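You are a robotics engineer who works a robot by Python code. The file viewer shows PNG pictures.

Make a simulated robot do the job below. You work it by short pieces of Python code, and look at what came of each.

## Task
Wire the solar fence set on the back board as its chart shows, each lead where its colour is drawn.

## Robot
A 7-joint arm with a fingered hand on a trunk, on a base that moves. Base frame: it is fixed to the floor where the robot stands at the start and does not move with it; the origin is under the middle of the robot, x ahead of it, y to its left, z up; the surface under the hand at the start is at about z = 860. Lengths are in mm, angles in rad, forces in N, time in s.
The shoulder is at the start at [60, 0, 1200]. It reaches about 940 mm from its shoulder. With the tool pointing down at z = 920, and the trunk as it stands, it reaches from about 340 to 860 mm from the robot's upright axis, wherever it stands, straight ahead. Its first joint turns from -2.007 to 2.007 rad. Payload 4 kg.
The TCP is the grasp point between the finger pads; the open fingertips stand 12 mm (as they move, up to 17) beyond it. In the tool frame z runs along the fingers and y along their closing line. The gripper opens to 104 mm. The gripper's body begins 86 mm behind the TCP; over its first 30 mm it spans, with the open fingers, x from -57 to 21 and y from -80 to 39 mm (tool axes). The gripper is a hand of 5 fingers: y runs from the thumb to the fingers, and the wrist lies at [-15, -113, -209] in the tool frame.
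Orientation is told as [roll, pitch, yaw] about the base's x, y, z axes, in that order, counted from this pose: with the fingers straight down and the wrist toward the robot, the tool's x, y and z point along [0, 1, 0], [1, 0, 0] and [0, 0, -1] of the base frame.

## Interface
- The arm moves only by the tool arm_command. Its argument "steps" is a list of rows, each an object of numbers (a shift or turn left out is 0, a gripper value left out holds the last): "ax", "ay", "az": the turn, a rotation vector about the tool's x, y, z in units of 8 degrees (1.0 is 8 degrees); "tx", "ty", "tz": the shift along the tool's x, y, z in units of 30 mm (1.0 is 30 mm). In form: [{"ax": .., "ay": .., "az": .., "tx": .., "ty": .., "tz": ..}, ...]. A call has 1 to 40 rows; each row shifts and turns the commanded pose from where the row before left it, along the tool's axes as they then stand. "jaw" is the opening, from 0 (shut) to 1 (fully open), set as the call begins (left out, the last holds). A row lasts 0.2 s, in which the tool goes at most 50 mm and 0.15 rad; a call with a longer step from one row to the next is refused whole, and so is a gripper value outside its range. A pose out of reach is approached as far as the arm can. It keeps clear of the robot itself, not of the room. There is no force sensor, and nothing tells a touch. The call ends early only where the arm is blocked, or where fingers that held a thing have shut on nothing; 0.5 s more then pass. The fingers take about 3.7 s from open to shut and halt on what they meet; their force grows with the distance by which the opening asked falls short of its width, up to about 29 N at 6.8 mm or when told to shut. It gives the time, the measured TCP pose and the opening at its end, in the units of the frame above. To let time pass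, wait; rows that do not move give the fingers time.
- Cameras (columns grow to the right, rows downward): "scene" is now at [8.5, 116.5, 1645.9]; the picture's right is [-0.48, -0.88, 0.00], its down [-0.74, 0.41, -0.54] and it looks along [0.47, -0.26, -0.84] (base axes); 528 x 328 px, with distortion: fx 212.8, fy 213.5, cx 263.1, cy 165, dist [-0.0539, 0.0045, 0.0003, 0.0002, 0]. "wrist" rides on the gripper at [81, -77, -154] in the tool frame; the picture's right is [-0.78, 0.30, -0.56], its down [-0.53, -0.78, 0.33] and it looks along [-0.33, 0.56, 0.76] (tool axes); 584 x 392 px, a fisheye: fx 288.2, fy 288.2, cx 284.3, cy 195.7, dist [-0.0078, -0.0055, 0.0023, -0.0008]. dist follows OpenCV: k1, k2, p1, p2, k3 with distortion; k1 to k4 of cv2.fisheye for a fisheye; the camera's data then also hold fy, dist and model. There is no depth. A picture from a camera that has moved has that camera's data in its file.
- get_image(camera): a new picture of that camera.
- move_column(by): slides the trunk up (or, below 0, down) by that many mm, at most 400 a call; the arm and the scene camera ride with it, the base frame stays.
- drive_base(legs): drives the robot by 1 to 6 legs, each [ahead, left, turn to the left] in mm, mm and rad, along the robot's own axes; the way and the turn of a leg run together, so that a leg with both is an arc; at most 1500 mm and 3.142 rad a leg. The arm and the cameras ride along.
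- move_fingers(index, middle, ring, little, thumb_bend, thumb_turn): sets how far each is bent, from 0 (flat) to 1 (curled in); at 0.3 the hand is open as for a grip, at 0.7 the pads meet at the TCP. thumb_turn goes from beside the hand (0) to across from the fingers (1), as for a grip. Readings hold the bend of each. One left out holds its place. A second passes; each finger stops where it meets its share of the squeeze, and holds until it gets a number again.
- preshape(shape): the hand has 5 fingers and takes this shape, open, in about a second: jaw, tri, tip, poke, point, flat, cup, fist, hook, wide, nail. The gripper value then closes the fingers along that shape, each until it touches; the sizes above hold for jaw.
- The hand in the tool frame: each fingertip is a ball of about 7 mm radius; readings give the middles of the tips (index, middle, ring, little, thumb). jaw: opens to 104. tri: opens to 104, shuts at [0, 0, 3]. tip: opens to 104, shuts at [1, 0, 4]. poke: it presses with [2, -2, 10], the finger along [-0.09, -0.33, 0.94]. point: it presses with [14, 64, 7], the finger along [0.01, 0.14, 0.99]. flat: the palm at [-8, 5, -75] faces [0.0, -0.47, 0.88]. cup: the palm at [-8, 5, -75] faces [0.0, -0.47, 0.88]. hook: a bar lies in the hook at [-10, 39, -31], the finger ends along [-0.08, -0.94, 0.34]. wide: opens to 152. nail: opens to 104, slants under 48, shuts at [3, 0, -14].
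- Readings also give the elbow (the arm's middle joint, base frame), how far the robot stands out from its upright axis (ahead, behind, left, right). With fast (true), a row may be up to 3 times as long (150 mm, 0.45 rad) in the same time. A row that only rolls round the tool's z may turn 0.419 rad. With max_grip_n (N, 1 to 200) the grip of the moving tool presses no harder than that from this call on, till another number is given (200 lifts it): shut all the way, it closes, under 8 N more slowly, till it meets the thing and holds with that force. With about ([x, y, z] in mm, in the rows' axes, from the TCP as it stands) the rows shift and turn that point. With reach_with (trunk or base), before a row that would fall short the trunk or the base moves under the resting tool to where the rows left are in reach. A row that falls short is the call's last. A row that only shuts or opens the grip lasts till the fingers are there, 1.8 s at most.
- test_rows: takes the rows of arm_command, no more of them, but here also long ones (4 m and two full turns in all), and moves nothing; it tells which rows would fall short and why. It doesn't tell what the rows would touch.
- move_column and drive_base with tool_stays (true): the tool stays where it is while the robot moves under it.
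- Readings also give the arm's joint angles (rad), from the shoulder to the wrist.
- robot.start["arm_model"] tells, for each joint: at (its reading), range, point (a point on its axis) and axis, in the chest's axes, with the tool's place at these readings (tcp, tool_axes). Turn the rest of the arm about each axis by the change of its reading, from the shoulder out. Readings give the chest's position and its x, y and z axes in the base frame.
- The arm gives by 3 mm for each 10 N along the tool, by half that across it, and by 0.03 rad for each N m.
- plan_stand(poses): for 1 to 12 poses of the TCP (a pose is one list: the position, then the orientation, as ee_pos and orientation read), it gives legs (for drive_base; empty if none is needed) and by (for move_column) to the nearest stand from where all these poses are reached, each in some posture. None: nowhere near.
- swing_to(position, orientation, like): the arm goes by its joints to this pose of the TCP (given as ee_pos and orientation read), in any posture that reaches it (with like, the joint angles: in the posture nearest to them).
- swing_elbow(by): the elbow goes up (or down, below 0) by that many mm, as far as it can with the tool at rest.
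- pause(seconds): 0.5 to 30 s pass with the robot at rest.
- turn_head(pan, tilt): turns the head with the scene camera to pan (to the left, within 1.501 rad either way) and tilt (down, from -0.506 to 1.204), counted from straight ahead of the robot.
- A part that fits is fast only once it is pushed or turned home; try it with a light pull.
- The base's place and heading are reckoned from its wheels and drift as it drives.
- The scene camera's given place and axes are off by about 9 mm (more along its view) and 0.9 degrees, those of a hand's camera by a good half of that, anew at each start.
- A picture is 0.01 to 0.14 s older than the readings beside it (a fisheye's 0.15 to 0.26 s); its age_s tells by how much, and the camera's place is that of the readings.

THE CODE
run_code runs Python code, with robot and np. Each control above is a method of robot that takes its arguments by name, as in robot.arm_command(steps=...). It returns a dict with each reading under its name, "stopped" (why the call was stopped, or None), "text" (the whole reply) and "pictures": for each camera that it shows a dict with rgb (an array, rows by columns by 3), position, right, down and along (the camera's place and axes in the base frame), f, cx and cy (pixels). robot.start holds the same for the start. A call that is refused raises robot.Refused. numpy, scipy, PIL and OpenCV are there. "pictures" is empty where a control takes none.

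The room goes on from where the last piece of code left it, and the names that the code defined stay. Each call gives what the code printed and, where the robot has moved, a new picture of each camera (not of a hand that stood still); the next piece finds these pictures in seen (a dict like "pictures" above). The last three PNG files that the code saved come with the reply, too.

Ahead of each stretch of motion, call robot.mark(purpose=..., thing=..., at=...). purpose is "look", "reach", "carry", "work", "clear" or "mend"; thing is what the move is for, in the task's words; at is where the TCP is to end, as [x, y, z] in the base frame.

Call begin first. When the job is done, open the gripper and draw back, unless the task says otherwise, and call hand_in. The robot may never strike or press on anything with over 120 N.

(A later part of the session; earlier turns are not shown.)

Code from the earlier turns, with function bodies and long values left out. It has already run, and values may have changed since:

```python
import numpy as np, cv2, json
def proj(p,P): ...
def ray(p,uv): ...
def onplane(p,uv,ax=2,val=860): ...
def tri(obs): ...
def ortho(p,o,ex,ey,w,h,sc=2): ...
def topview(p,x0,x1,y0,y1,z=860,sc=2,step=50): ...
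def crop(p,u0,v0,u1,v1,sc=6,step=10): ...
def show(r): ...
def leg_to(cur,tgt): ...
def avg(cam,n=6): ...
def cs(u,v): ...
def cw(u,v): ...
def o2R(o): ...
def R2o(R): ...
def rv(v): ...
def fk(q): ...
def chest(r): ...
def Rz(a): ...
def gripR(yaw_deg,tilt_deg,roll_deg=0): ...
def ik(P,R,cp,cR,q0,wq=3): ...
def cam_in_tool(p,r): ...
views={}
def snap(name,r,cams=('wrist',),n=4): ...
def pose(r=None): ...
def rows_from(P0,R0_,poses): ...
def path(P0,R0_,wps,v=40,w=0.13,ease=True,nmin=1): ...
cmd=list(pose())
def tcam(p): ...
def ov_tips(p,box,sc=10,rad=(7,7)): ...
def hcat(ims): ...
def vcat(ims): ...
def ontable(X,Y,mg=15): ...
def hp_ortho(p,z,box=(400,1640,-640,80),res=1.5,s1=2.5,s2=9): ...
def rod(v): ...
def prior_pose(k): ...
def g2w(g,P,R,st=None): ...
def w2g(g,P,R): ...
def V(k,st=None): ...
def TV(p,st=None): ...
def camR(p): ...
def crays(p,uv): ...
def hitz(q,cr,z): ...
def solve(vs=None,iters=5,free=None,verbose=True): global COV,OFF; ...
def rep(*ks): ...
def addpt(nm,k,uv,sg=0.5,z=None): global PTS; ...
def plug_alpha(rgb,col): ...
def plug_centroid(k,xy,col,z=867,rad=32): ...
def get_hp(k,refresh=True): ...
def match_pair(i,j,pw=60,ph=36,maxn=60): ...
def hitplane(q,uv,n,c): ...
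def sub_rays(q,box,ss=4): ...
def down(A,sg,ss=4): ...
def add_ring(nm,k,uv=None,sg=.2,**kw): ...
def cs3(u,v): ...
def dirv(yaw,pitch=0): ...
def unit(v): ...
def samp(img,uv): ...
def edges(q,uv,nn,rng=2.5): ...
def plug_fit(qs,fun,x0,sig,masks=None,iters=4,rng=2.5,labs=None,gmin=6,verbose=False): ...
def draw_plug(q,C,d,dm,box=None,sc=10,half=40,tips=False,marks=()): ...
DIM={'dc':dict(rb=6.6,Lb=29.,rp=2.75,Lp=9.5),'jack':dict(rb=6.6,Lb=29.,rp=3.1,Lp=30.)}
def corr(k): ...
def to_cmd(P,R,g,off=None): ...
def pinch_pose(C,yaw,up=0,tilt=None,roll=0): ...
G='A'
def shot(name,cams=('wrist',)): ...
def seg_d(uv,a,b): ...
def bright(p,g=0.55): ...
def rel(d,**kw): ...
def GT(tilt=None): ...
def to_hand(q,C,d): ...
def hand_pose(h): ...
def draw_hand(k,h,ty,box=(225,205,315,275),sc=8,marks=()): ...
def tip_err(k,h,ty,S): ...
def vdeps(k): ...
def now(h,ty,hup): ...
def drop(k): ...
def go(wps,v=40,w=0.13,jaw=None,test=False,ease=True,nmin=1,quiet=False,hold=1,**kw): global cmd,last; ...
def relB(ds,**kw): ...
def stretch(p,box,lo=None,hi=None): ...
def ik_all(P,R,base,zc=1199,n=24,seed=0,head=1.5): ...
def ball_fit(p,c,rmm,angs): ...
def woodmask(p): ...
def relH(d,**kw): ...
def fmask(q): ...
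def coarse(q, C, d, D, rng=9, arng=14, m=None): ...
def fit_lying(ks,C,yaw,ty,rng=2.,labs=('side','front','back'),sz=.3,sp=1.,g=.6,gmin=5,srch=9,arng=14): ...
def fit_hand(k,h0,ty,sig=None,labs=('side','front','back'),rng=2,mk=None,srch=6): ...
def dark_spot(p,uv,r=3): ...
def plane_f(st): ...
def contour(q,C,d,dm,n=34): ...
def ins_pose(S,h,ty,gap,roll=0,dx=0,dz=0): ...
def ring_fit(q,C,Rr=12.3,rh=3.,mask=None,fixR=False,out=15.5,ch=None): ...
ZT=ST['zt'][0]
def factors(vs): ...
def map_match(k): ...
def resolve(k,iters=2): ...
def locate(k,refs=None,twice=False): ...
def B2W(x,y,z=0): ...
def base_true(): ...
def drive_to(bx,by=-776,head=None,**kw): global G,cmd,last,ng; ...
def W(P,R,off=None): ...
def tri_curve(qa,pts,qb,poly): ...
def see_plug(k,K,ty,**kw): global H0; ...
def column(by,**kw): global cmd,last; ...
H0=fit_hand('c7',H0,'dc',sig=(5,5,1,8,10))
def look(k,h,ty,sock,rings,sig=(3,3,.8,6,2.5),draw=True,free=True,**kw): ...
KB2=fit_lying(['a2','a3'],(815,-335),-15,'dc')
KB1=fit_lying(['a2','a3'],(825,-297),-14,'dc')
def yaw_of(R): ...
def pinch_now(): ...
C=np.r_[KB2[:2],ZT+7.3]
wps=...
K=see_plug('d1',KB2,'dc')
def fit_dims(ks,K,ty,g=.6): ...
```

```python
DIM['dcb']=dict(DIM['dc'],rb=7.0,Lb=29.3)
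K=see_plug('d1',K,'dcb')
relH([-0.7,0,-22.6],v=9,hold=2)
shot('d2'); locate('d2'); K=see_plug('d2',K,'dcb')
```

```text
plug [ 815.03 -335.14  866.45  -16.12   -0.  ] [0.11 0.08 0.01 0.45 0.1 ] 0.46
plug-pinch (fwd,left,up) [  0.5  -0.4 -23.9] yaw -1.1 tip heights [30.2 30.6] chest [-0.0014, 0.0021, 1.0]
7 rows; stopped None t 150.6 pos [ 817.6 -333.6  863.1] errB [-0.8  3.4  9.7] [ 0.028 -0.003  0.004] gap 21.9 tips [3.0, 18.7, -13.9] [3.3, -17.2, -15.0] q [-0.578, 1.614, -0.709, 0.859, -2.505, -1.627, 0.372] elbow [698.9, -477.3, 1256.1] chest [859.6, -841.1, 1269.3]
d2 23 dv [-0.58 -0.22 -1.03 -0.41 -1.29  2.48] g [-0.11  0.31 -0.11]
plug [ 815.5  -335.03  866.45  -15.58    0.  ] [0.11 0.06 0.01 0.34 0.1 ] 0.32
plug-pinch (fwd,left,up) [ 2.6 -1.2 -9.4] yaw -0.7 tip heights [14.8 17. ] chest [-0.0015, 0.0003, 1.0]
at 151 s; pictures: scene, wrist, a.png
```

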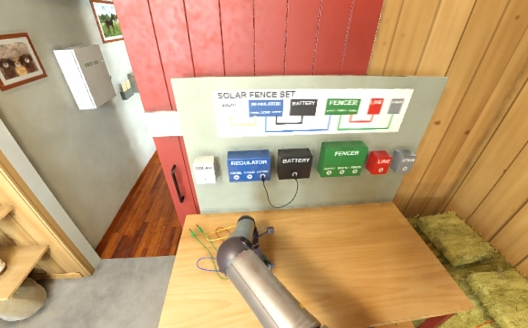

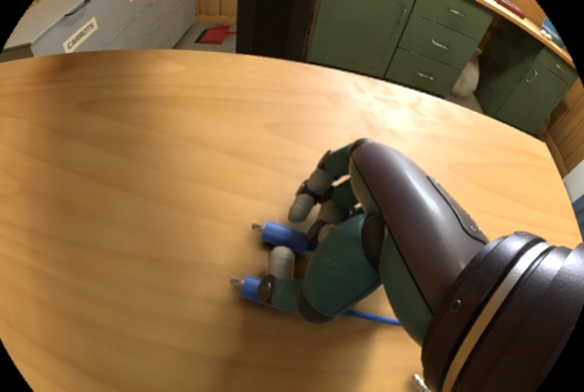

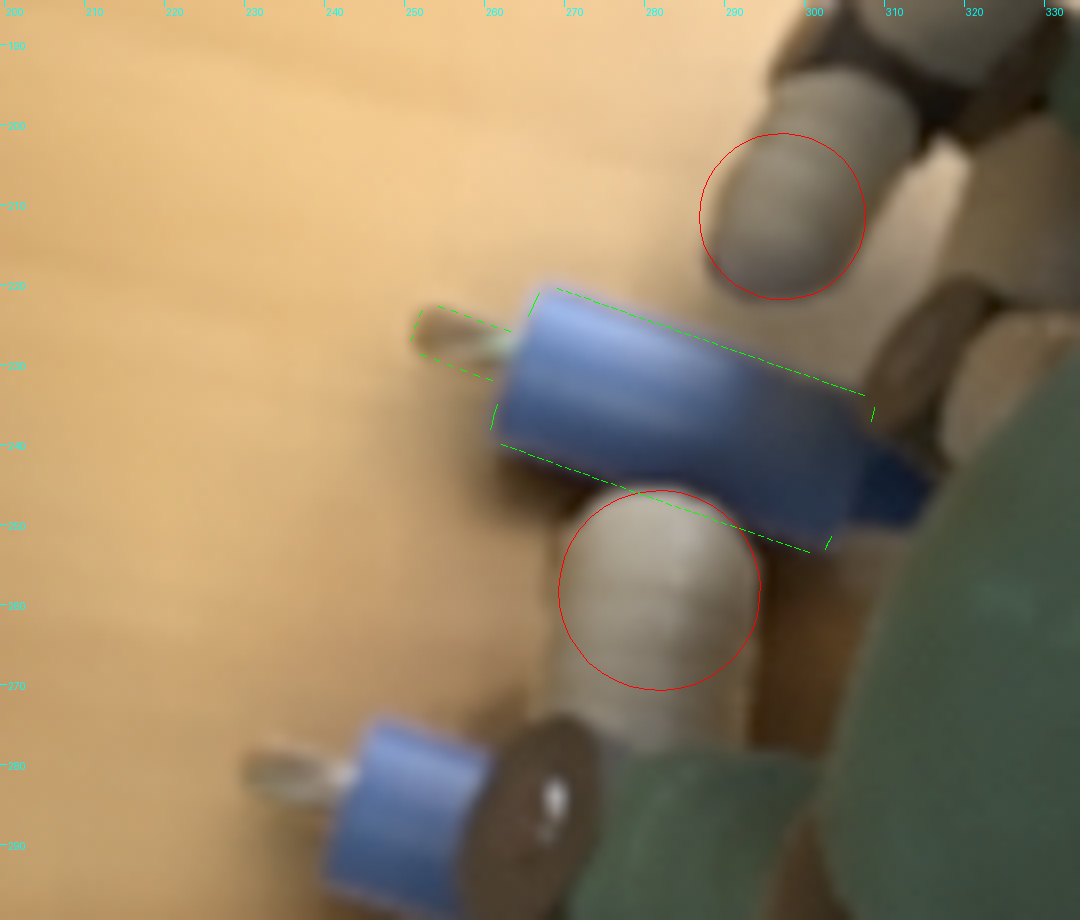

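```python
t=TV(views['d0'])
crop(bright(V('d0'),.6),245,130,400,335,sc=7).save('a.png')
for nm,uv in [('itip',(297.3,211)),('idip',(305,195)),('ipip',(327,166)),('ttip',(282.5,261)),('tip',(279,293))]:
    print(nm,[hitplane(t,np.array(uv,float),np.array([1.,0,0]),x)[0].round(1) for x in (0,3,6,9)])
for k in views:
    v=views[k]
    if 'r' in v and v.get('model')=='fisheye' and 'shape' in v['r']: print(k,v['r']['shape'],v['r']['finger_gap'],v['r']['fingertips'][0],v['r']['fingertips'][4],v['r']['bend'])
```

```text
itip [array([ 0. , 23.2, -8. ]), array([  3. ,  19.3, -13.6]), array([  6. ,  15.4, -19.3]), array([  9. ,  11.5, -24.9])]
idip [array([  0. ,  36.1, -11.4]), array([  3. ,  31.7, -17. ]), array([  6. ,  27.3, -22.5]), array([  9.,  23., -28.])]
ipip [array([  0. ,  54.9, -29.4]), array([  3. ,  49.9, -34.3]), array([  6. ,  44.8, -39.1]), array([  9. ,  39.7, -44. ])]
ttip [array([  0. , -16.7, -10.7]), array([  3. , -19.1, -16.2]), array([  6. , -21.5, -21.8]), array([  9. , -23.9, -27.3])]
tip [array([  0. , -39.2, -19.2]), array([  3. , -40.8, -24.4]), array([  6. , -42.4, -29.6]), array([  9. , -44. , -34.9])]
a0 jaw 103.7 [6.4, 58.1, 3.1] [-0.5, -59.2, 2.5] [0.3, 0.3, 0.3, 0.3, 0.3, 0.97]
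a1 tip 97.8 [-0.6, 58.2, 1.9] [-0.5, -59.2, 2.5] [0.31, 0.92, 0.92, 0.92, 0.3, 0.97]
a2 tip 30.1 [0.2, 22.3, 3.9] [-0.6, -23.8, 2.8] [0.57, 0.93, 0.95, 0.96, 0.57, 1.0]
a3 tip 30.1 [0.2, 22.3, 3.9] [-0.6, -23.8, 2.8] [0.57, 0.93, 0.95, 0.96, 0.57, 1.0]
w0 jaw 103.7 [6.4, 58.1, 3.1] [-0.5, -59.2, 2.5] [0.3, 0.3, 0.3, 0.3, 0.3, 0.97]
w2 jaw 103.7 [6.4, 58.1, 3.1] [-0.5, -59.2, 2.5] [0.3, 0.3, 0.3, 0.3, 0.3, 0.97]
a4 tip 21.8 [0.9, 18.0, 3.6] [0.5, -19.6, 2.5] [0.61, 0.93, 0.95, 0.96, 0.61, 1.0]
a5 tip 23.8 [0.9, 18.2, 3.8] [1.0, -19.0, 2.7] [0.61, 0.93, 0.95, 0.96, 0.61, 1.0]
a6 tip 2.7 [0.7, 12.0, 5.3] [1.1, -9.5, 1.7] [0.64, 1.0, 1.0, 1.0, 0.68, 1.0]
a7 tip 3.6 [3.1, 10.9, 5.2] [0.8, -10.4, 2.9] [0.65, 1.0, 1.0, 1.0, 0.68, 1.0]
a8 tip 4.1 [1.9, 10.6, 5.1] [2.9, -10.4, 3.5] [0.65, 1.0, 1.0, 1.0, 0.68, 1.0]
a8b tip 4.1 [1.9, 10.6, 5.1] [2.9, -10.4, 3.5] [0.65, 1.0, 1.0, 1.0, 0.68, 1.0]
a9 tip 4.2 [1.9, 10.6, 5.1] [1.0, -11.4, 2.7] [0.65, 1.0, 1.0, 1.0, 0.68, 1.0]
tmp tip 4.1 [1.9, 10.6, 5.1] [0.2, -10.6, 3.2] [0.65, 1.0, 1.0, 1.0, 0.68, 1.0]
a10 tip 4.1 [1.9, 10.6, 5.1] [0.2, -10.6, 3.2] [0.65, 1.0, 1.0, 1.0, 0.68, 1.0]
a11 tip 4.9 [1.9, 10.6, 5.1] [1.1, -10.5, 2.8] [0.65, 1.0, 1.0, 1.0, 0.68, 1.0]
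a12 tip 0.1 [1.3, 5.1, 3.9] [0.3, -6.3, 3.0] [0.7, 0.93, 0.95, 0.96, 0.7, 1.0]
b0 nail 94.2 [0.7, 55.2, 3.9] [0.3, -57.4, 2.1] [0.32, 0.93, 0.95, 0.97, 0.34, 0.98]
b1 nail 24.7 [1.7, 20.3, -13.3] [1.5, -19.8, -14.9] [0.71, 0.93, 0.95, 0.96, 0.5, 1.0]
b2 nail 24.7 [1.7, 20.3, -13.3] [1.5, -19.8, -14.9] [0.71, 0.93, 0.95, 0.96, 0.5, 1.0]
b3 nail 8.7 [3.2, 10.2, -14.7] [3.3, -13.6, -15.0] [0.74, 0.99, 1.0, 1.0, 0.5, 1.0]
b4 nail 7.7 [3.9, 10.1, -12.3] [3.3, -13.6, -15.0] [0.74, 0.98, 0.99, 1.0, 0.5, 1.0]
b5 nail 7.7 [3.9, 10.1, -12.3] [3.9, -13.2, -14.4] [0.74, 0.99, 1.0, 1.0, 0.5, 1.0]
b6 nail 6.7 [2.1, 9.2, -12.3] [3.2, -13.0, -15.4] [0.74, 1.0, 1.0, 1.0, 0.5, 1.0]
b7 nail 5.9 [2.1, 9.2, -12.3] [3.2, -13.0, -15.4] [0.74, 1.0, 1.0, 1.0, 0.5, 1.0]
b8 nail 5.9 [2.1, 9.2, -12.3] [3.2, -13.0, -15.4] [0.74, 1.0, 1.0, 1.0, 0.5, 1.0]
b9 nail 5.9 [2.1, 9.2, -12.3] [3.2, -13.0, -15.4] [0.74, 1.0, 1.0, 1.0, 0.5, 1.0]
b10 nail 5.9 [2.1, 9.2, -12.3] [3.2, -13.0, -15.4] [0.74, 1.0, 1.0, 1.0, 0.5, 1.0]
b11 nail 5.9 [2.1, 9.2, -12.3] [3.2, -13.0, -15.4] [0.74, 1.0, 1.0, 1.0, 0.5, 1.0]
b12 nail 5.9 [2.1, 9.2, -12.3] [3.2, -13.0, -15.4] [0.74, 1.0, 1.0, 1.0, 0.5, 1.0]
b13 nail 5.4 [2.7, 8.5, -12.5] [3.2, -13.0, -15.4] [0.74, 1.0, 1.0, 1.0, 0.5, 1.0]
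b14 nail 5.4 [2.7, 8.5, -12.5] [3.2, -13.0, -15.4] [0.74, 1.0, 1.0, 1.0, 0.5, 1.0]
b15 nail 5.4 [2.7, 8.5, -12.5] [2.4, -12.7, -15.0] [0.74, 1.0, 1.0, 1.0, 0.5, 1.0]
b16 nail 5.1 [2.7, 8.5, -12.5] [2.4, -12.7, -15.0] [0.75, 1.0, 1.0, 1.0, 0.5, 1.0]
b17 nail 5.1 [2.7, 8.5, -12.5] [2.4, -12.7, -15.0] [0.74, 1.0, 1.0, 1.0, 0.5, 1.0]
b18 nail 5.0 [3.5, 9.2, -13.6] [0.8, -12.2, -15.4] [0.74, 1.0, 1.0, 1.0, 0.5, 1.0]
b19 nail 5.7 [3.5, 9.2, -13.6] [4.3, -12.7, -14.8] [0.74, 1.0, 1.0, 1.0, 0.5, 1.0]
b20 nail 5.6 [3.5, 9.2, -13.6] [4.3, -12.7, -14.8] [0.74, 1.0, 1.0, 1.0, 0.5, 1.0]
c0 nail 20.8 [1.8, 18.9, -12.9] [2.1, -17.2, -14.6] [0.72, 0.93, 0.95, 0.96, 0.5, 1.0]
c1 nail 20.8 [1.8, 18.9, -12.9] [2.1, -17.2, -14.6] [0.72, 0.93, 0.95, 0.96, 0.5, 1.0]
c2 nail 22.3 [2.2, 18.9, -12.8] [1.2, -18.9, -15.5] [0.71, 0.93, 0.95, 0.96, 0.5, 1.0]
c3 nail 22.3 [2.2, 18.9, -12.8] [1.2, -18.9, -15.5] [0.71, 0.93, 0.95, 0.96, 0.5, 1.0]
c4 nail 22.3 [2.2, 18.9, -12.8] [1.2, -18.9, -15.5] [0.71, 0.93, 0.95, 0.96, 0.5, 1.0]
c5 nail 22.8 [2.2, 18.9, -12.8] [2.1, -20.2, -15.4] [0.71, 0.93, 0.95, 0.96, 0.5, 1.0]
c6 nail 23.4 [2.1, 18.9, -14.4] [2.4, -19.1, -15.1] [0.71, 0.99, 1.0, 1.0, 0.5, 1.0]
c7 nail 7.6 [4.2, 10.3, -13.9] [2.7, -13.1, -15.9] [0.75, 0.98, 0.98, 0.99, 0.5, 1.0]
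c8 nail 6.2 [2.5, 9.7, -12.9] [3.3, -12.5, -15.6] [0.75, 1.0, 1.0, 1.0, 0.5, 1.0]
c9 nail 6.2 [3.9, 9.1, -13.5] [2.5, -12.9, -14.9] [0.75, 1.0, 1.0, 1.0, 0.5, 1.0]
c10 nail 5.2 [2.6, 9.0, -13.6] [3.4, -12.6, -15.2] [0.74, 1.0, 1.0, 1.0, 0.5, 1.0]
c11 nail 5.2 [2.6, 9.0, -13.6] [3.4, -12.6, -15.2] [0.74, 1.0, 1.0, 1.0, 0.5, 1.0]
c12 nail 5.3 [2.6, 9.0, -13.6] [1.2, -13.3, -15.2] [0.74, 1.0, 1.0, 1.0, 0.5, 1.0]
c13 nail 5.7 [2.6, 9.0, -13.6] [0.3, -13.0, -15.0] [0.75, 1.0, 1.0, 1.0, 0.5, 1.0]
c14 nail 5.7 [3.2, 9.6, -12.8] [0.7, -11.6, -14.8] [0.75, 1.0, 1.0, 1.0, 0.5, 1.0]
c15 nail 5.9 [3.2, 9.6, -12.8] [0.7, -12.8, -16.2] [0.75, 1.0, 1.0, 1.0, 0.5, 1.0]
c16 nail 6.1 [3.2, 9.6, -12.8] [0.7, -12.8, -16.2] [0.75, 1.0, 1.0, 1.0, 0.5, 1.0]
c17 nail 6.1 [3.2, 9.6, -12.8] [-0.1, -12.4, -15.7] [0.75, 1.0, 1.0, 1.0, 0.5, 1.0]
c18 nail 5.9 [2.4, 9.5, -12.9] [1.6, -13.1, -14.8] [0.75, 1.0, 1.0, 1.0, 0.5, 1.0]
c19 nail 5.4 [2.4, 9.5, -12.9] [1.6, -13.1, -14.8] [0.75, 1.0, 1.0, 1.0, 0.5, 1.0]
c20 nail 6.4 [4.2, 9.8, -13.4] [1.6, -13.1, -14.8] [0.74, 1.0, 1.0, 1.0, 0.5, 1.0]
c21 nail 23.0 [3.0, 18.7, -13.9] [2.1, -18.8, -14.7] [0.72, 0.93, 0.96, 0.96, 0.5, 1.0]
c22 nail 22.6 [3.0, 18.7, -13.9] [2.1, -18.8, -14.7] [0.72, 0.93, 0.95, 0.96, 0.5, 1.0]
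d0 nail 22.6 [3.0, 18.7, -13.9] [2.1, -18.8, -14.7] [0.72, 0.93, 0.95, 0.96, 0.5, 1.0]
d1 nail 22.6 [3.0, 18.7, -13.9] [2.1, -18.8, -14.7] [0.72, 0.93, 0.95, 0.96, 0.5, 1.0]
d2 nail 21.9 [3.0, 18.7, -13.9] [3.3, -17.2, -15.0] [0.72, 0.93, 0.95, 0.96, 0.5, 1.0]
at 151 s; pictures: a.png
```

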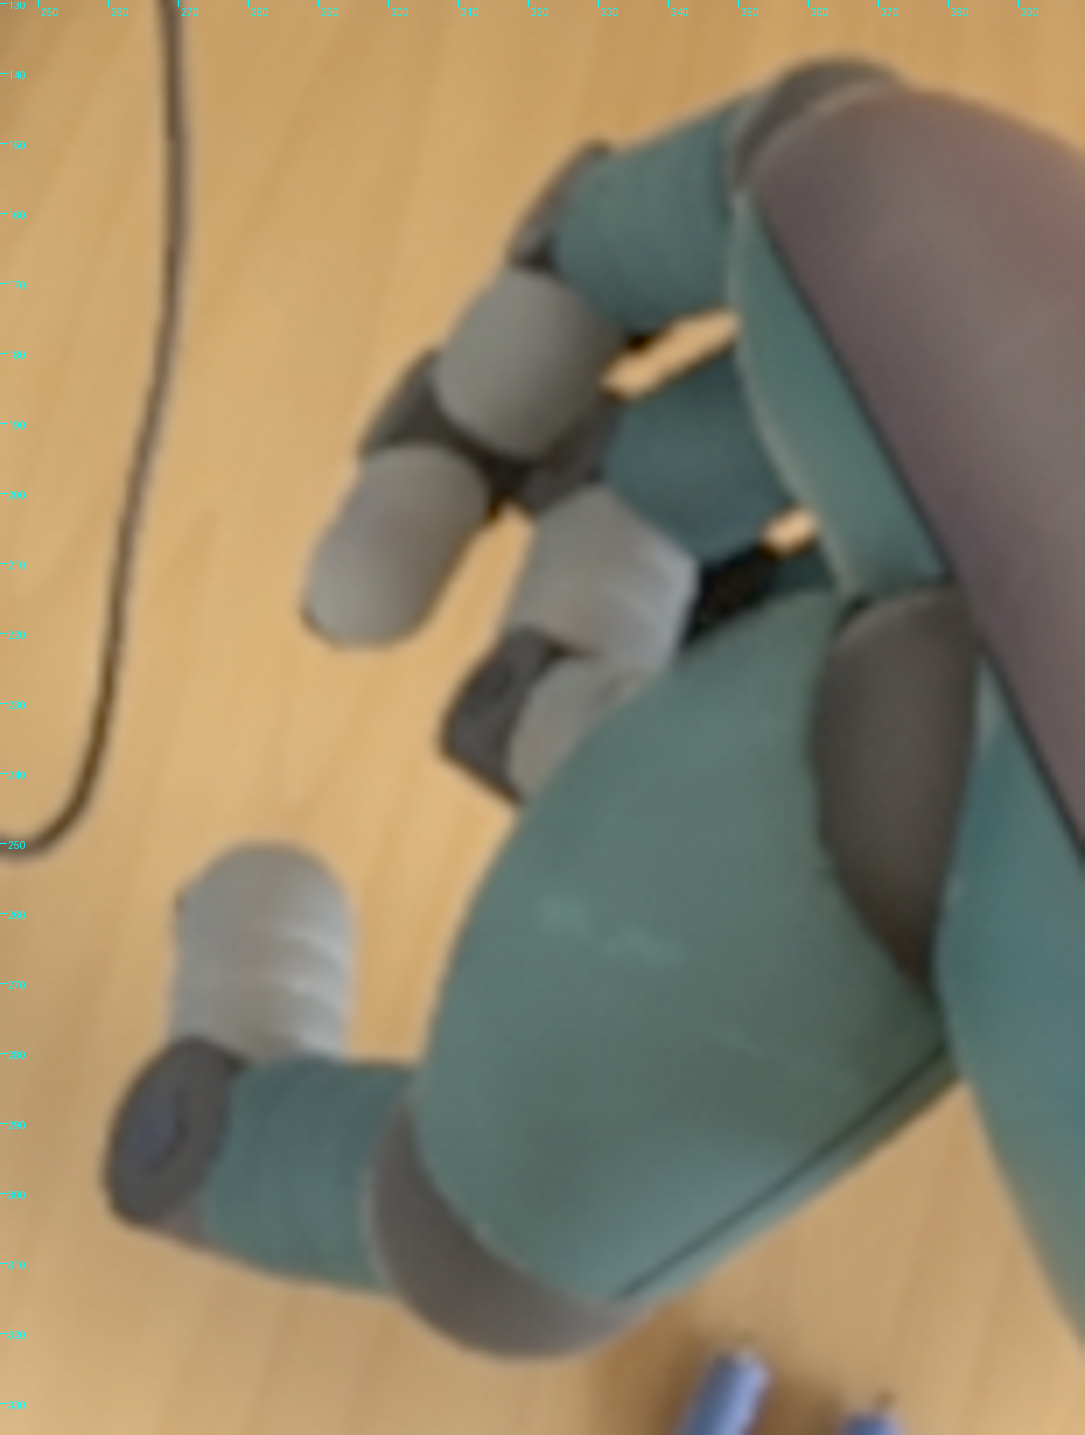

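```python
K1=fit_lying(['d1','d2'],(825.1,-296.1),-14.2,'dcb',sz=.01,sp=.1,srch=0)
off=(V('d1')['P'],V('d1')['R']); P_,R_=w2g(G,*off); c1=views['d1']['cmd']; off=(P_-c1[0],R_@c1[1].T); print(off[0])
C=np.r_[K1[:2],ZT+7.3]+dirv(K1[3]+90)*2.2-dirv(K1[3])*1.0
robot.mark(purpose='reach',thing='blue lead, first plug',at=[float(v) for v in W(*pinch_pose(C,K1[3]))[0]])
go([(cmd[0]+[0,0,12],cmd[1]),(cmd[0]+[1,5,20],cmd[1]),W(*pinch_pose(C,K1[3],up=15),off=off)],v=14,hold=2,jaw=0.18)
shot('d3'); locate('d3'); K=see_plug('d3',K1,'dcb')
```

```text
plug [ 825.34 -296.11  866.45  -14.51    0.01] [0.1  0.05 0.01 0.3  0.1 ] 0.4
[0.159 1.02  0.587]
8 rows; stopped None t 152.3 pos [ 831.3 -296.2  869.9] errB [1.6 0.2 1.5] [ 0.001 -0.     0.004] gap 18.5 tips [3.3, 16.1, -14.5] [1.6, -16.8, -14.1] q [-0.461, 1.688, -0.731, 0.599, -2.52, -1.775, 0.405] elbow [733.9, -460.0, 1228.6] chest [859.9, -839.2, 1269.6]
d3 27 dv [-1.44 -2.07  0.02  0.25 -0.93  0.32] g [-0.28  0.11 -0.23]
plug [ 825.   -297.2   866.45  -15.66   -0.  ] [0.09 0.06 0.01 0.38 0.1 ] 0.37
plug-pinch (fwd,left,up) [ -0.3  -1.  -17.5] yaw -1.1 tip heights [24.6 23.5] chest [-0.0012, 0.0023, 1.0]
at 152 s; pictures: scene, wrist, a.png
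```

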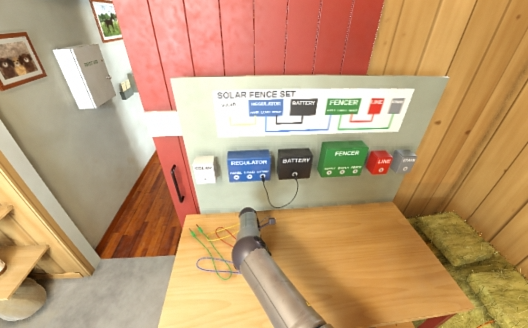

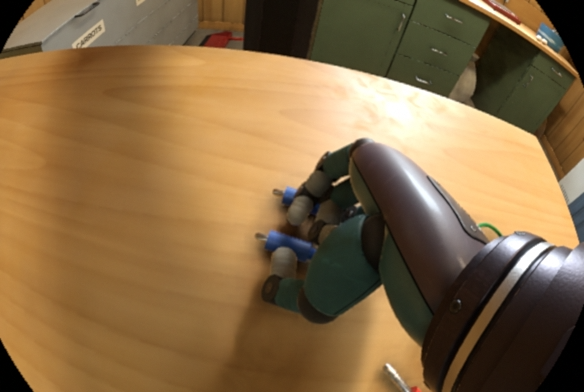

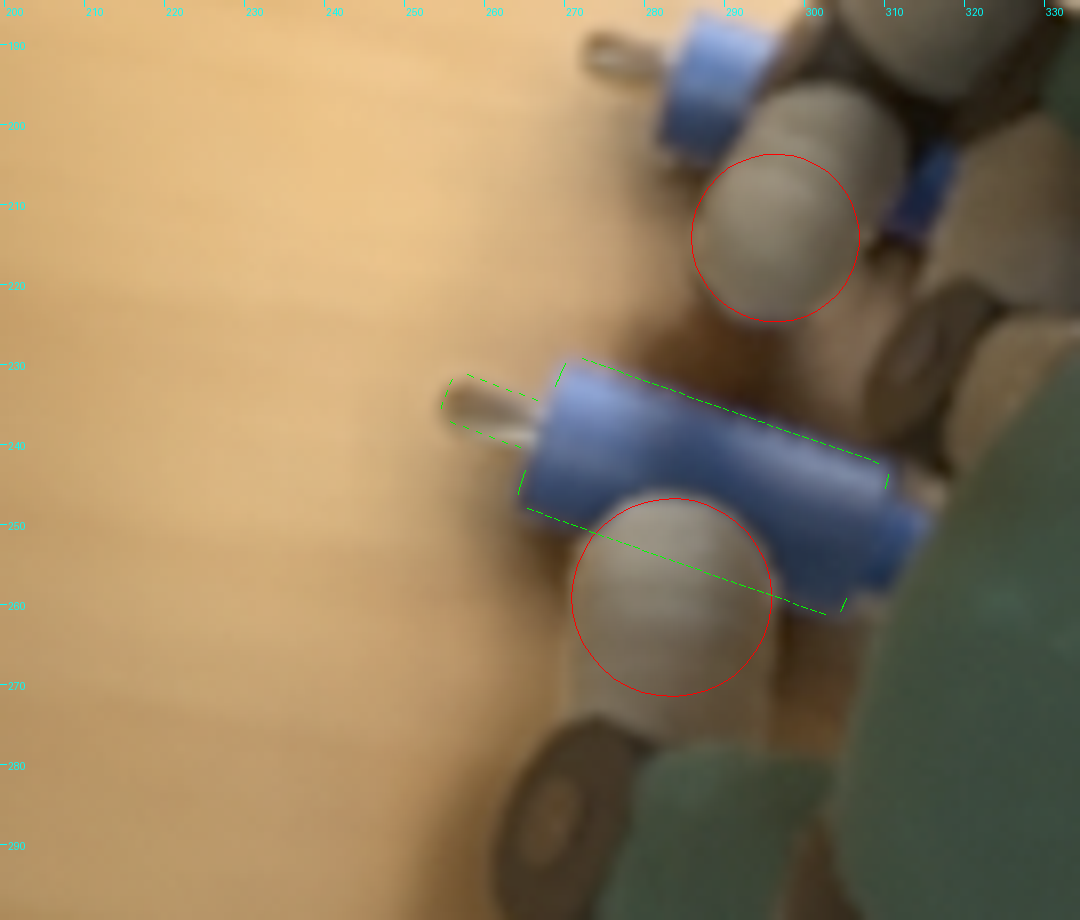

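```python
relH([-1.3,1.3,-15.5],v=6,hold=2)
shot('d4'); locate('d4'); K=see_plug('d4',K,'dcb')
```

```text
7 rows; stopped None t 153.9 pos [ 829.8 -293.7  855.7] errB [1.  1.1 2.8] [ 0.002 -0.001  0.004] gap 18.5 tips [3.3, 16.1, -14.5] [1.9, -16.9, -15.0] q [-0.435, 1.737, -0.73, 0.518, -2.512, -1.789, 0.431] elbow [745.4, -459.9, 1211.1] chest [859.9, -839.5, 1269.6]
d4 21 dv [ 0.12  0.34 -0.16  0.26 -0.22  0.56] g [-0.16  0.11 -0.07]
plug [ 826.47 -295.14  866.45  -15.21    0.  ] [0.12 0.06 0.01 0.38 0.1 ] 0.44
plug-pinch (fwd,left,up) [ 1.8 -3.  -2.8] yaw -0.6 tip heights [9.4 9.2] chest [-0.0012, 0.0021, 1.0]
at 154 s; pictures: scene, wrist, a.png
```

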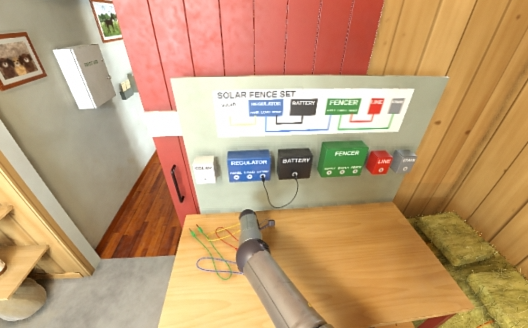

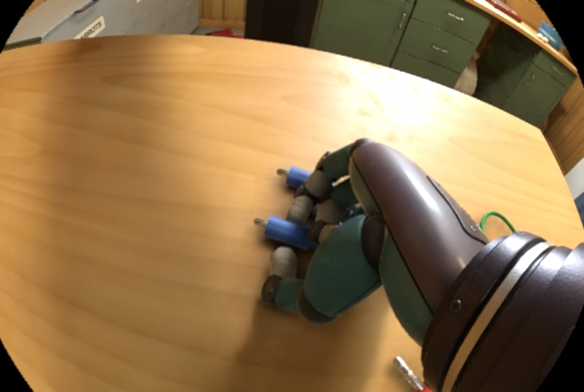

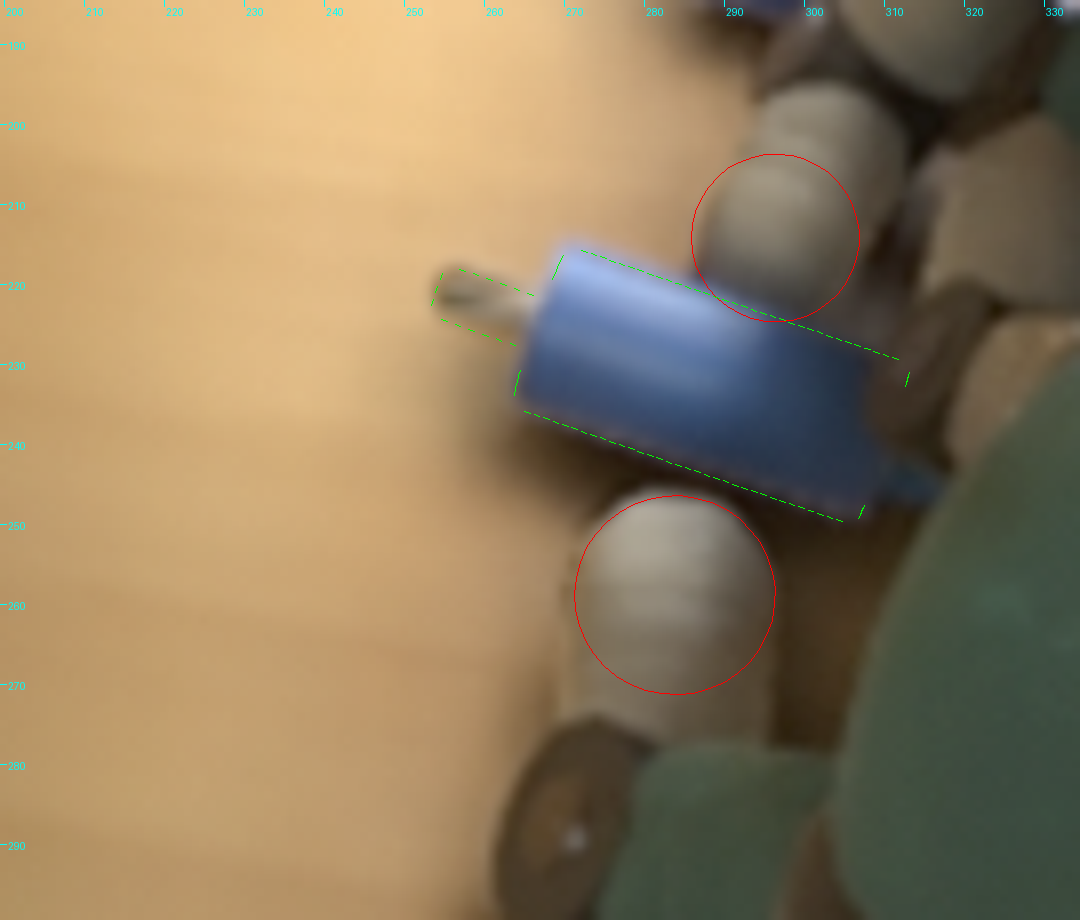

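```python
relH([0,0,-2.2],v=2.5,hold=2)
shot('d5'); locate('d5'); K=see_plug('d5',K,'dcb',srch=0)
q=V('d5'); th=(q['P']+np.array([q['r']['fingertips'][i] for i in(0,4)])@q['R'].T)[:,2]-ZT
if th.mean()<8.3:
    relH([0,0,-1.0],jaw=0.0,max_grip_n=200,hold=3)
    shot('d6'); locate('d6'); K=see_plug('d6',K,'dcb')
```

```text
5 rows; stopped None t 155.4 pos [ 830.1 -293.2  853.7] errB [1.2 1.7 3. ] [ 0.004 -0.001  0.004] gap 19.0 tips [3.0, 17.3, -14.0] [3.5, -17.5, -15.2] q [-0.429, 1.742, -0.73, 0.503, -2.51, -1.794, 0.435] elbow [745.9, -459.3, 1209.7] chest [859.7, -839.7, 1269.1]
d5 28 dv [-0.62  0.53 -0.22 -0.02  0.69  1.88] g [-0.06  0.21  0.07]
plug [ 826.28 -295.25  866.45  -16.84    0.  ] [0.11 0.06 0.01 0.36 0.1 ] 0.4
plug-pinch (fwd,left,up) [ 2.  -3.5 -2. ] yaw -2.3 tip heights [7.8 9.2] chest [-0.0013, 0.0018, 1.0]
at 155 s; pictures: scene, wrist, a.png
```

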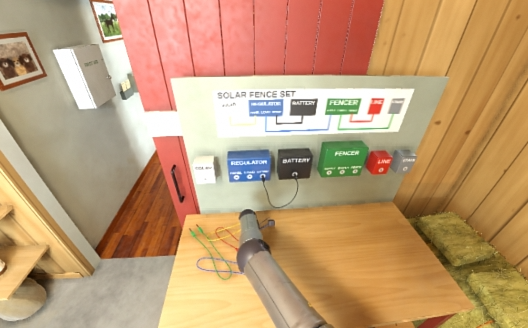

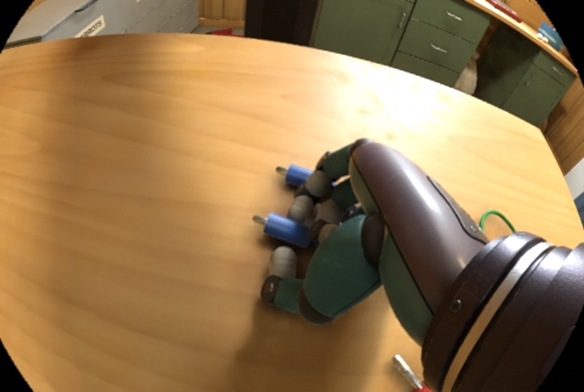

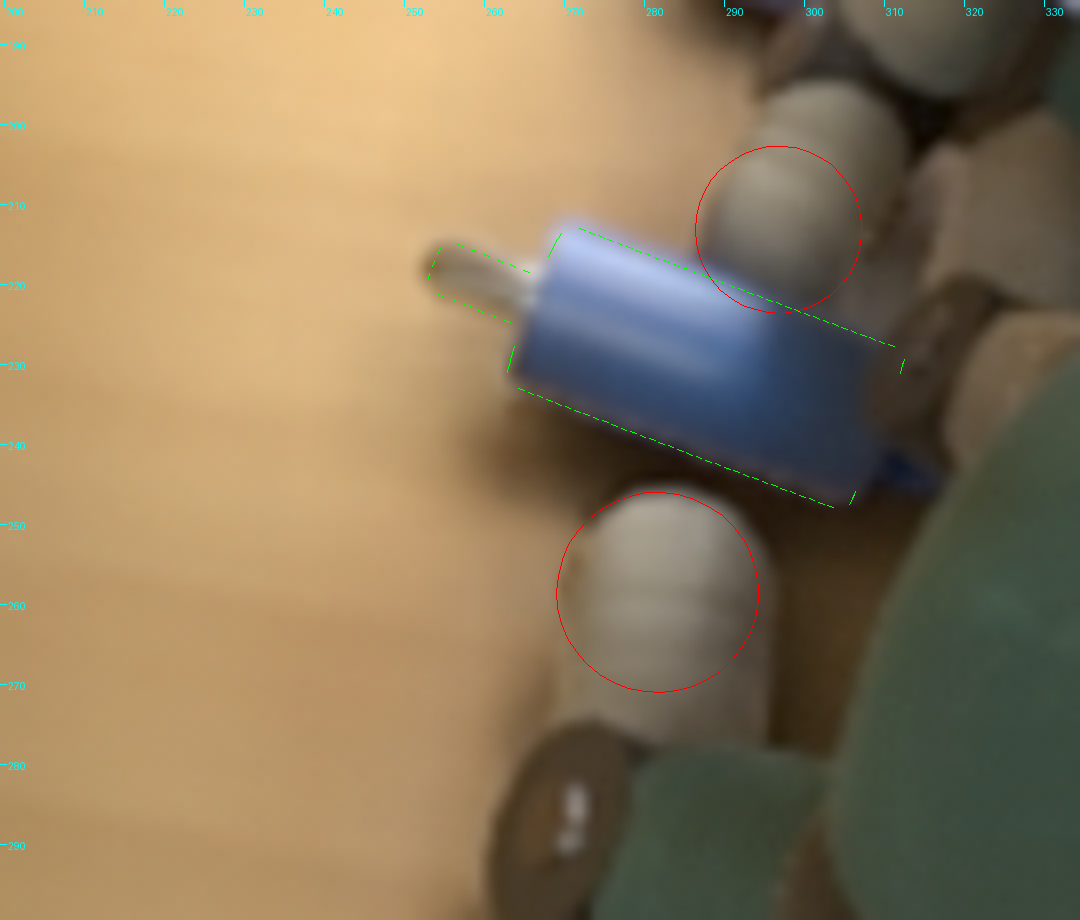

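```python
relH([0,-1.0,-0.7],jaw=0.0,max_grip_n=200,hold=4)
shot('d6'); locate('d6'); K=see_plug('d6',K,'dcb')
h=fit_hand('d6',H0,'dcb',sig=(5,5,10,8,30))
```

```text
5 rows; stopped None t 157.0 pos [ 829.7 -293.4  853.3] errB [1.  2.4 3.3] [ 0.002 -0.001  0.004] gap 9.4 tips [3.5, 10.8, -14.9] [3.3, -11.7, -16.1] q [-0.431, 1.744, -0.73, 0.508, -2.51, -1.791, 0.436] elbow [745.4, -461.8, 1210.7] chest [859.8, -839.3, 1269.1]
d6 28 dv [-0.41  0.06 -0.83  0.61 -1.63  1.34] g [-0.04  0.19  0.26]
plug [ 827.05 -293.    866.45  -15.22    0.  ] [0.08 0.07 0.01 0.38 0.1 ] 0.36
plug-pinch (fwd,left,up) [ 2.3 -0.9 -1.6] yaw -0.7 tip heights [7.6 8.6] chest [-0.0013, 0.0021, 1.0]
in hand d6 [-1.84 -0.29 14.06  0.43  2.21] [0.33 0.51 0.99 2.38 4.6 ] 0.33 tips [array([ -3.9, -10.8,  14.8]), array([-4.6, 11.7, 15.8])]
at 157 s; pictures: scene, wrist, a.png
```

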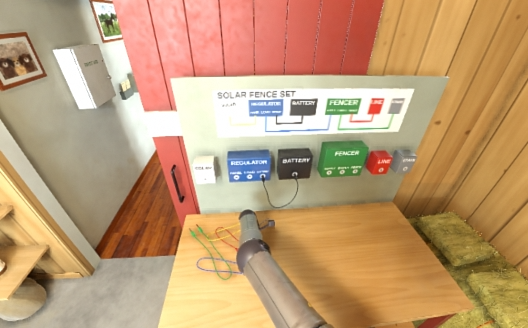

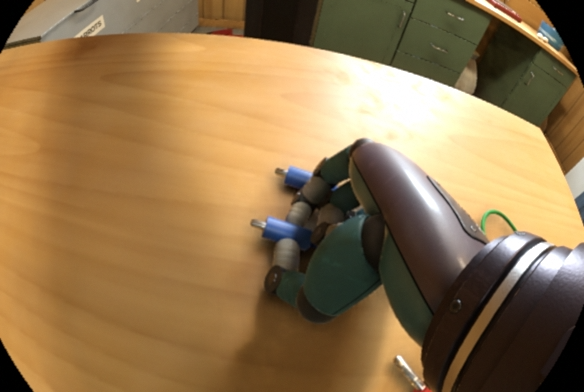

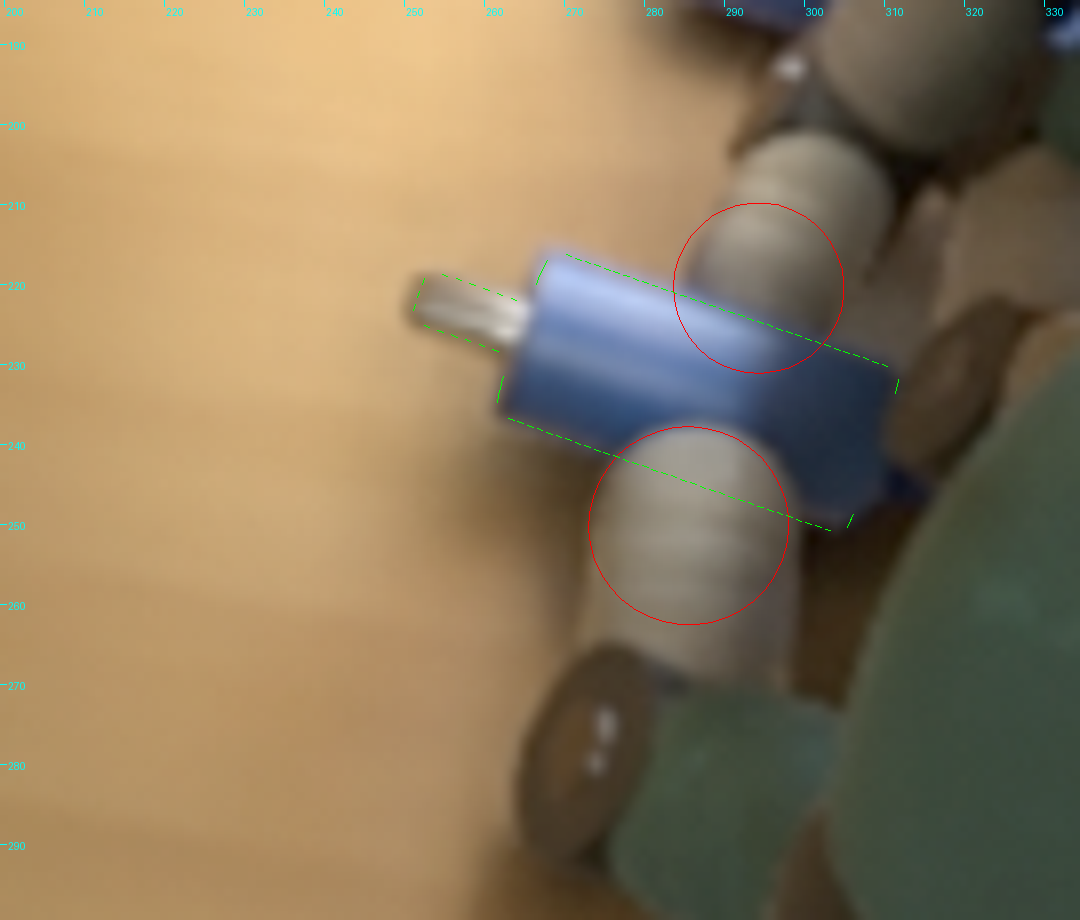

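```python
robot.mark(purpose='carry',thing='blue lead, first plug, out of the tangle',at=[1330.,-470.,930.])
relH([2,0,22],v=5,hold=1)
shot('d7'); h=fit_hand('d7',h,'dcb',sig=(5,5,10,8,30)); draw_hand('d7',h,'dcb',box=(225,185,335,290)).save('a.png')
wps=[W(*pinch_pose([900,-320,915],-15)),W(*pinch_pose([1100,-390,925],-18)),W(*pinch_pose([1400,-490,925],-18))]
go(wps,test=True)
```

```text
8 rows; stopped None t 159.1 pos [ 831.  -294.8  873.2] errB [0.5 1.4 1.2] [ 0.004 -0.     0.005] gap 8.9 tips [3.0, 11.6, -13.9] [2.4, -12.7, -16.2] q [-0.461, 1.684, -0.74, 0.599, -2.513, -1.78, 0.4] elbow [730.1, -462.1, 1227.5] chest [859.6, -839.8, 1270.1]
in hand d7 [-1.59 -1.32 10.79  0.84  0.65] [0.42 0.61 1.23 3.   5.99] 0.44 tips [array([ -3.9, -11.6,  13.7]), array([-5.5, 12.7, 15.4])]
18 every row is in reach
at 159 s; pictures: scene, wrist, a.png
```

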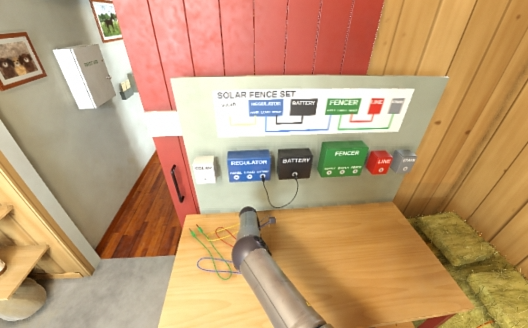

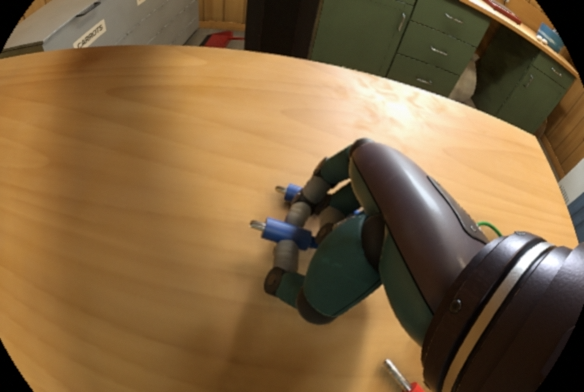

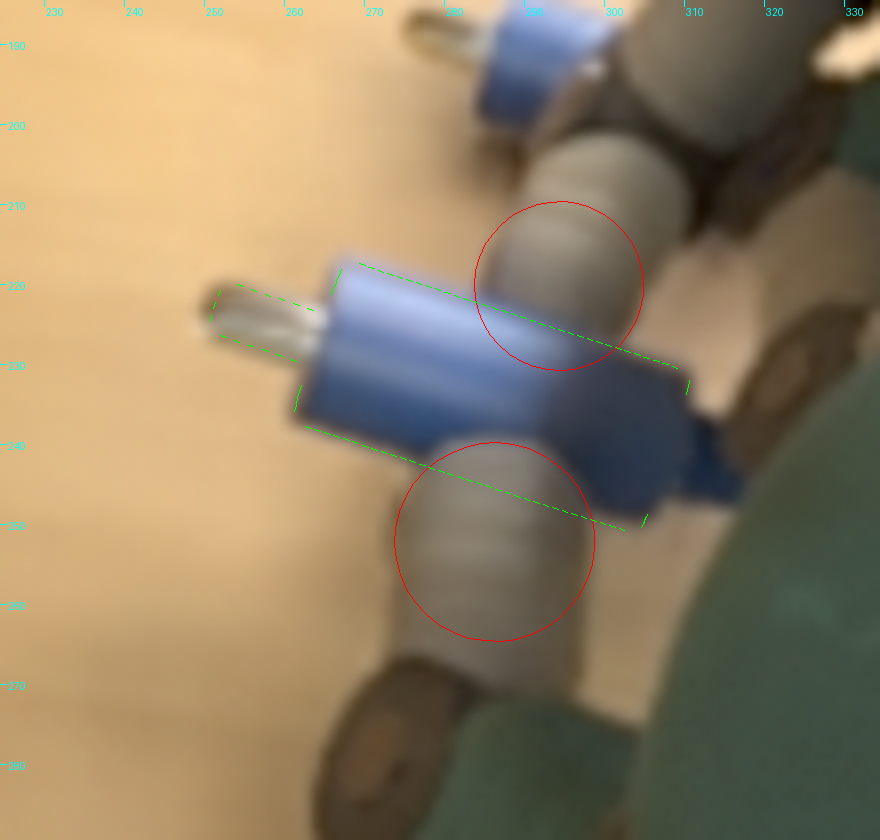

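```python
wps=[W(*pinch_pose([900,-320,910],-15)),W(*pinch_pose([1130,-400,920],-18))]
go(wps,v=24,hold=2)
shot('d8',('scene','wrist')); locate('d8'); h=fit_hand('d8',h,'dcb',sig=(5,5,10,8,30)); 
topview(V('d8s'),400,1300,-600,50,z=862,sc=1.4).save('a.png')
```

```text
18 rows; stopped None t 162.7 pos [1137.  -399.9  909.7] errB [1.9 2.1 3. ] [0.004 0.    0.007] gap 8.7 tips [4.7, 9.7, -13.5] [4.1, -13.0, -15.0] q [-0.209, 1.599, -1.004, 1.147, -2.525, -1.433, -0.23] elbow [816.7, -439.2, 1261.3] chest [860.2, -839.7, 1271.9]
d8 23 dv [-2.16  0.72 -1.84  0.29  0.23 -0.15] g [-0.26  0.21  0.36]
in hand d8 [-1.16 -1.1  11.62  5.72 18.04] [0.21 0.41 0.81 3.07 5.41] 0.28 tips [array([-2.2, -9.7, 14.1]), array([-3.4, 13. , 15.2])]
at 163 s; pictures: scene, wrist, a.png
```

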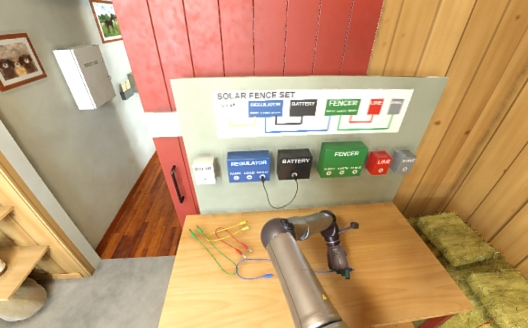

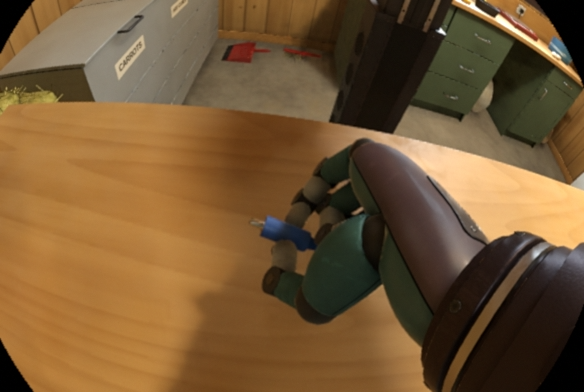

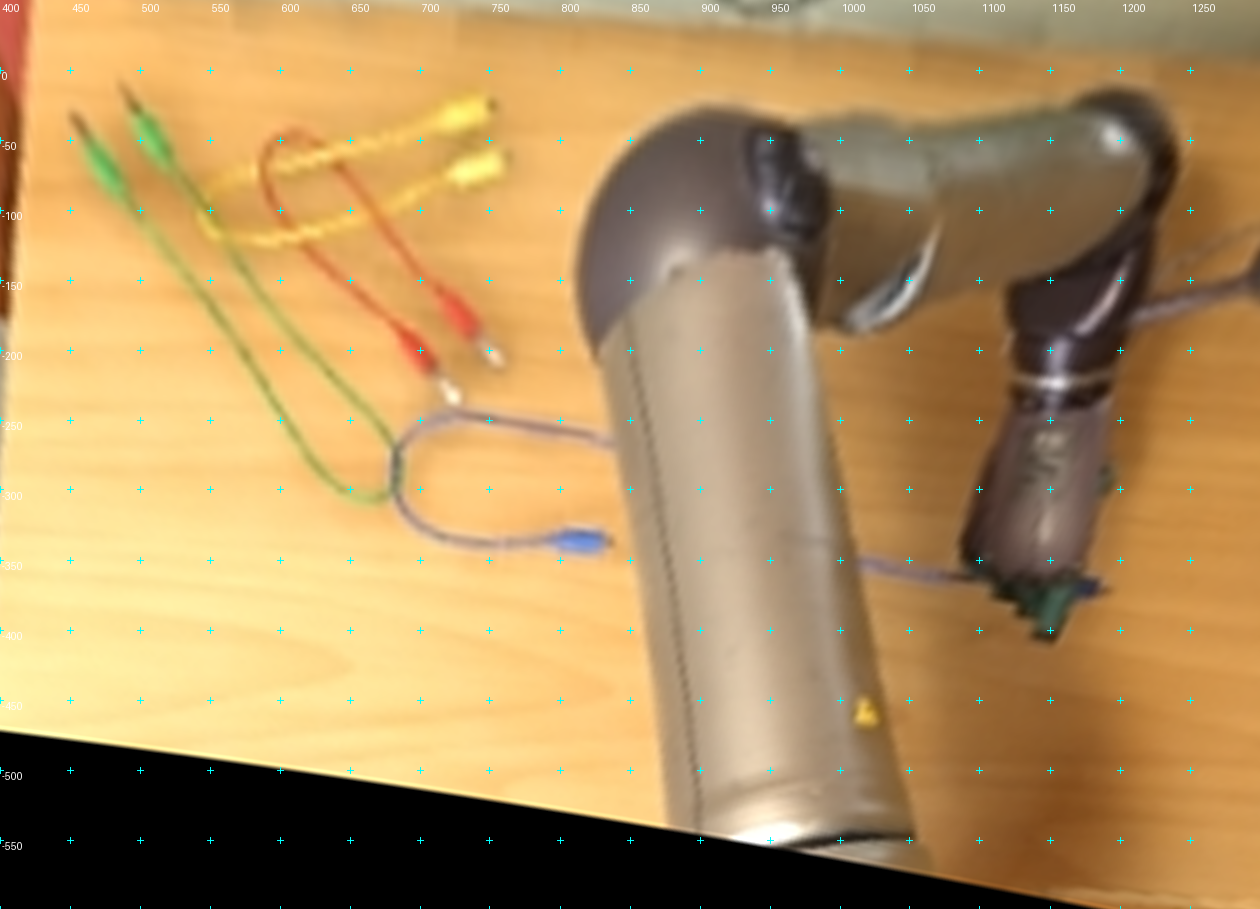

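```python
hcat([crop(bright(V(k),.7),235,195,330,275,sc=7) for k in ('d7','d8')]).save('a.png')
hcat([crop(bright(V(k),.7),235,195,330,275,sc=7) for k in ('c8','c11')]).save('b.png')
for k in ('d7','d8'):
    for s in ((5,5,10,8,30),(5,.7,10,2,30)):
        fit_hand(k,[-2,1,13.5,1,5],'dcb',sig=s)
```

```text
in hand d7 [-1.62 -1.77 10.06  6.   11.15] [0.26 0.9  1.73 3.88 6.87] 0.43 tips [array([ -3.9, -11.6,  13.7]), array([-5.5, 12.7, 15.4])]
in hand d7 [-1.48 -1.13 11.24  4.    7.71] [0.15 0.64 1.26 1.61 2.86] 0.41 tips [array([ -3.9, -11.6,  13.7]), array([-5.5, 12.7, 15.4])]
in hand d8 [-1.15 -1.07 11.66  5.73 18.  ] [0.21 0.41 0.82 3.04 5.36] 0.27 tips [array([-2.2, -9.7, 14.1]), array([-3.4, 13. , 15.2])]
in hand d8 [-0.96 -0.64 12.49  2.29 11.85] [0.18 0.58 1.14 2.25 4.02] 0.3 tips [array([-2.2, -9.7, 14.1]), array([-3.4, 13. , 15.2])]
at 163 s; pictures: a.png, b.png
```

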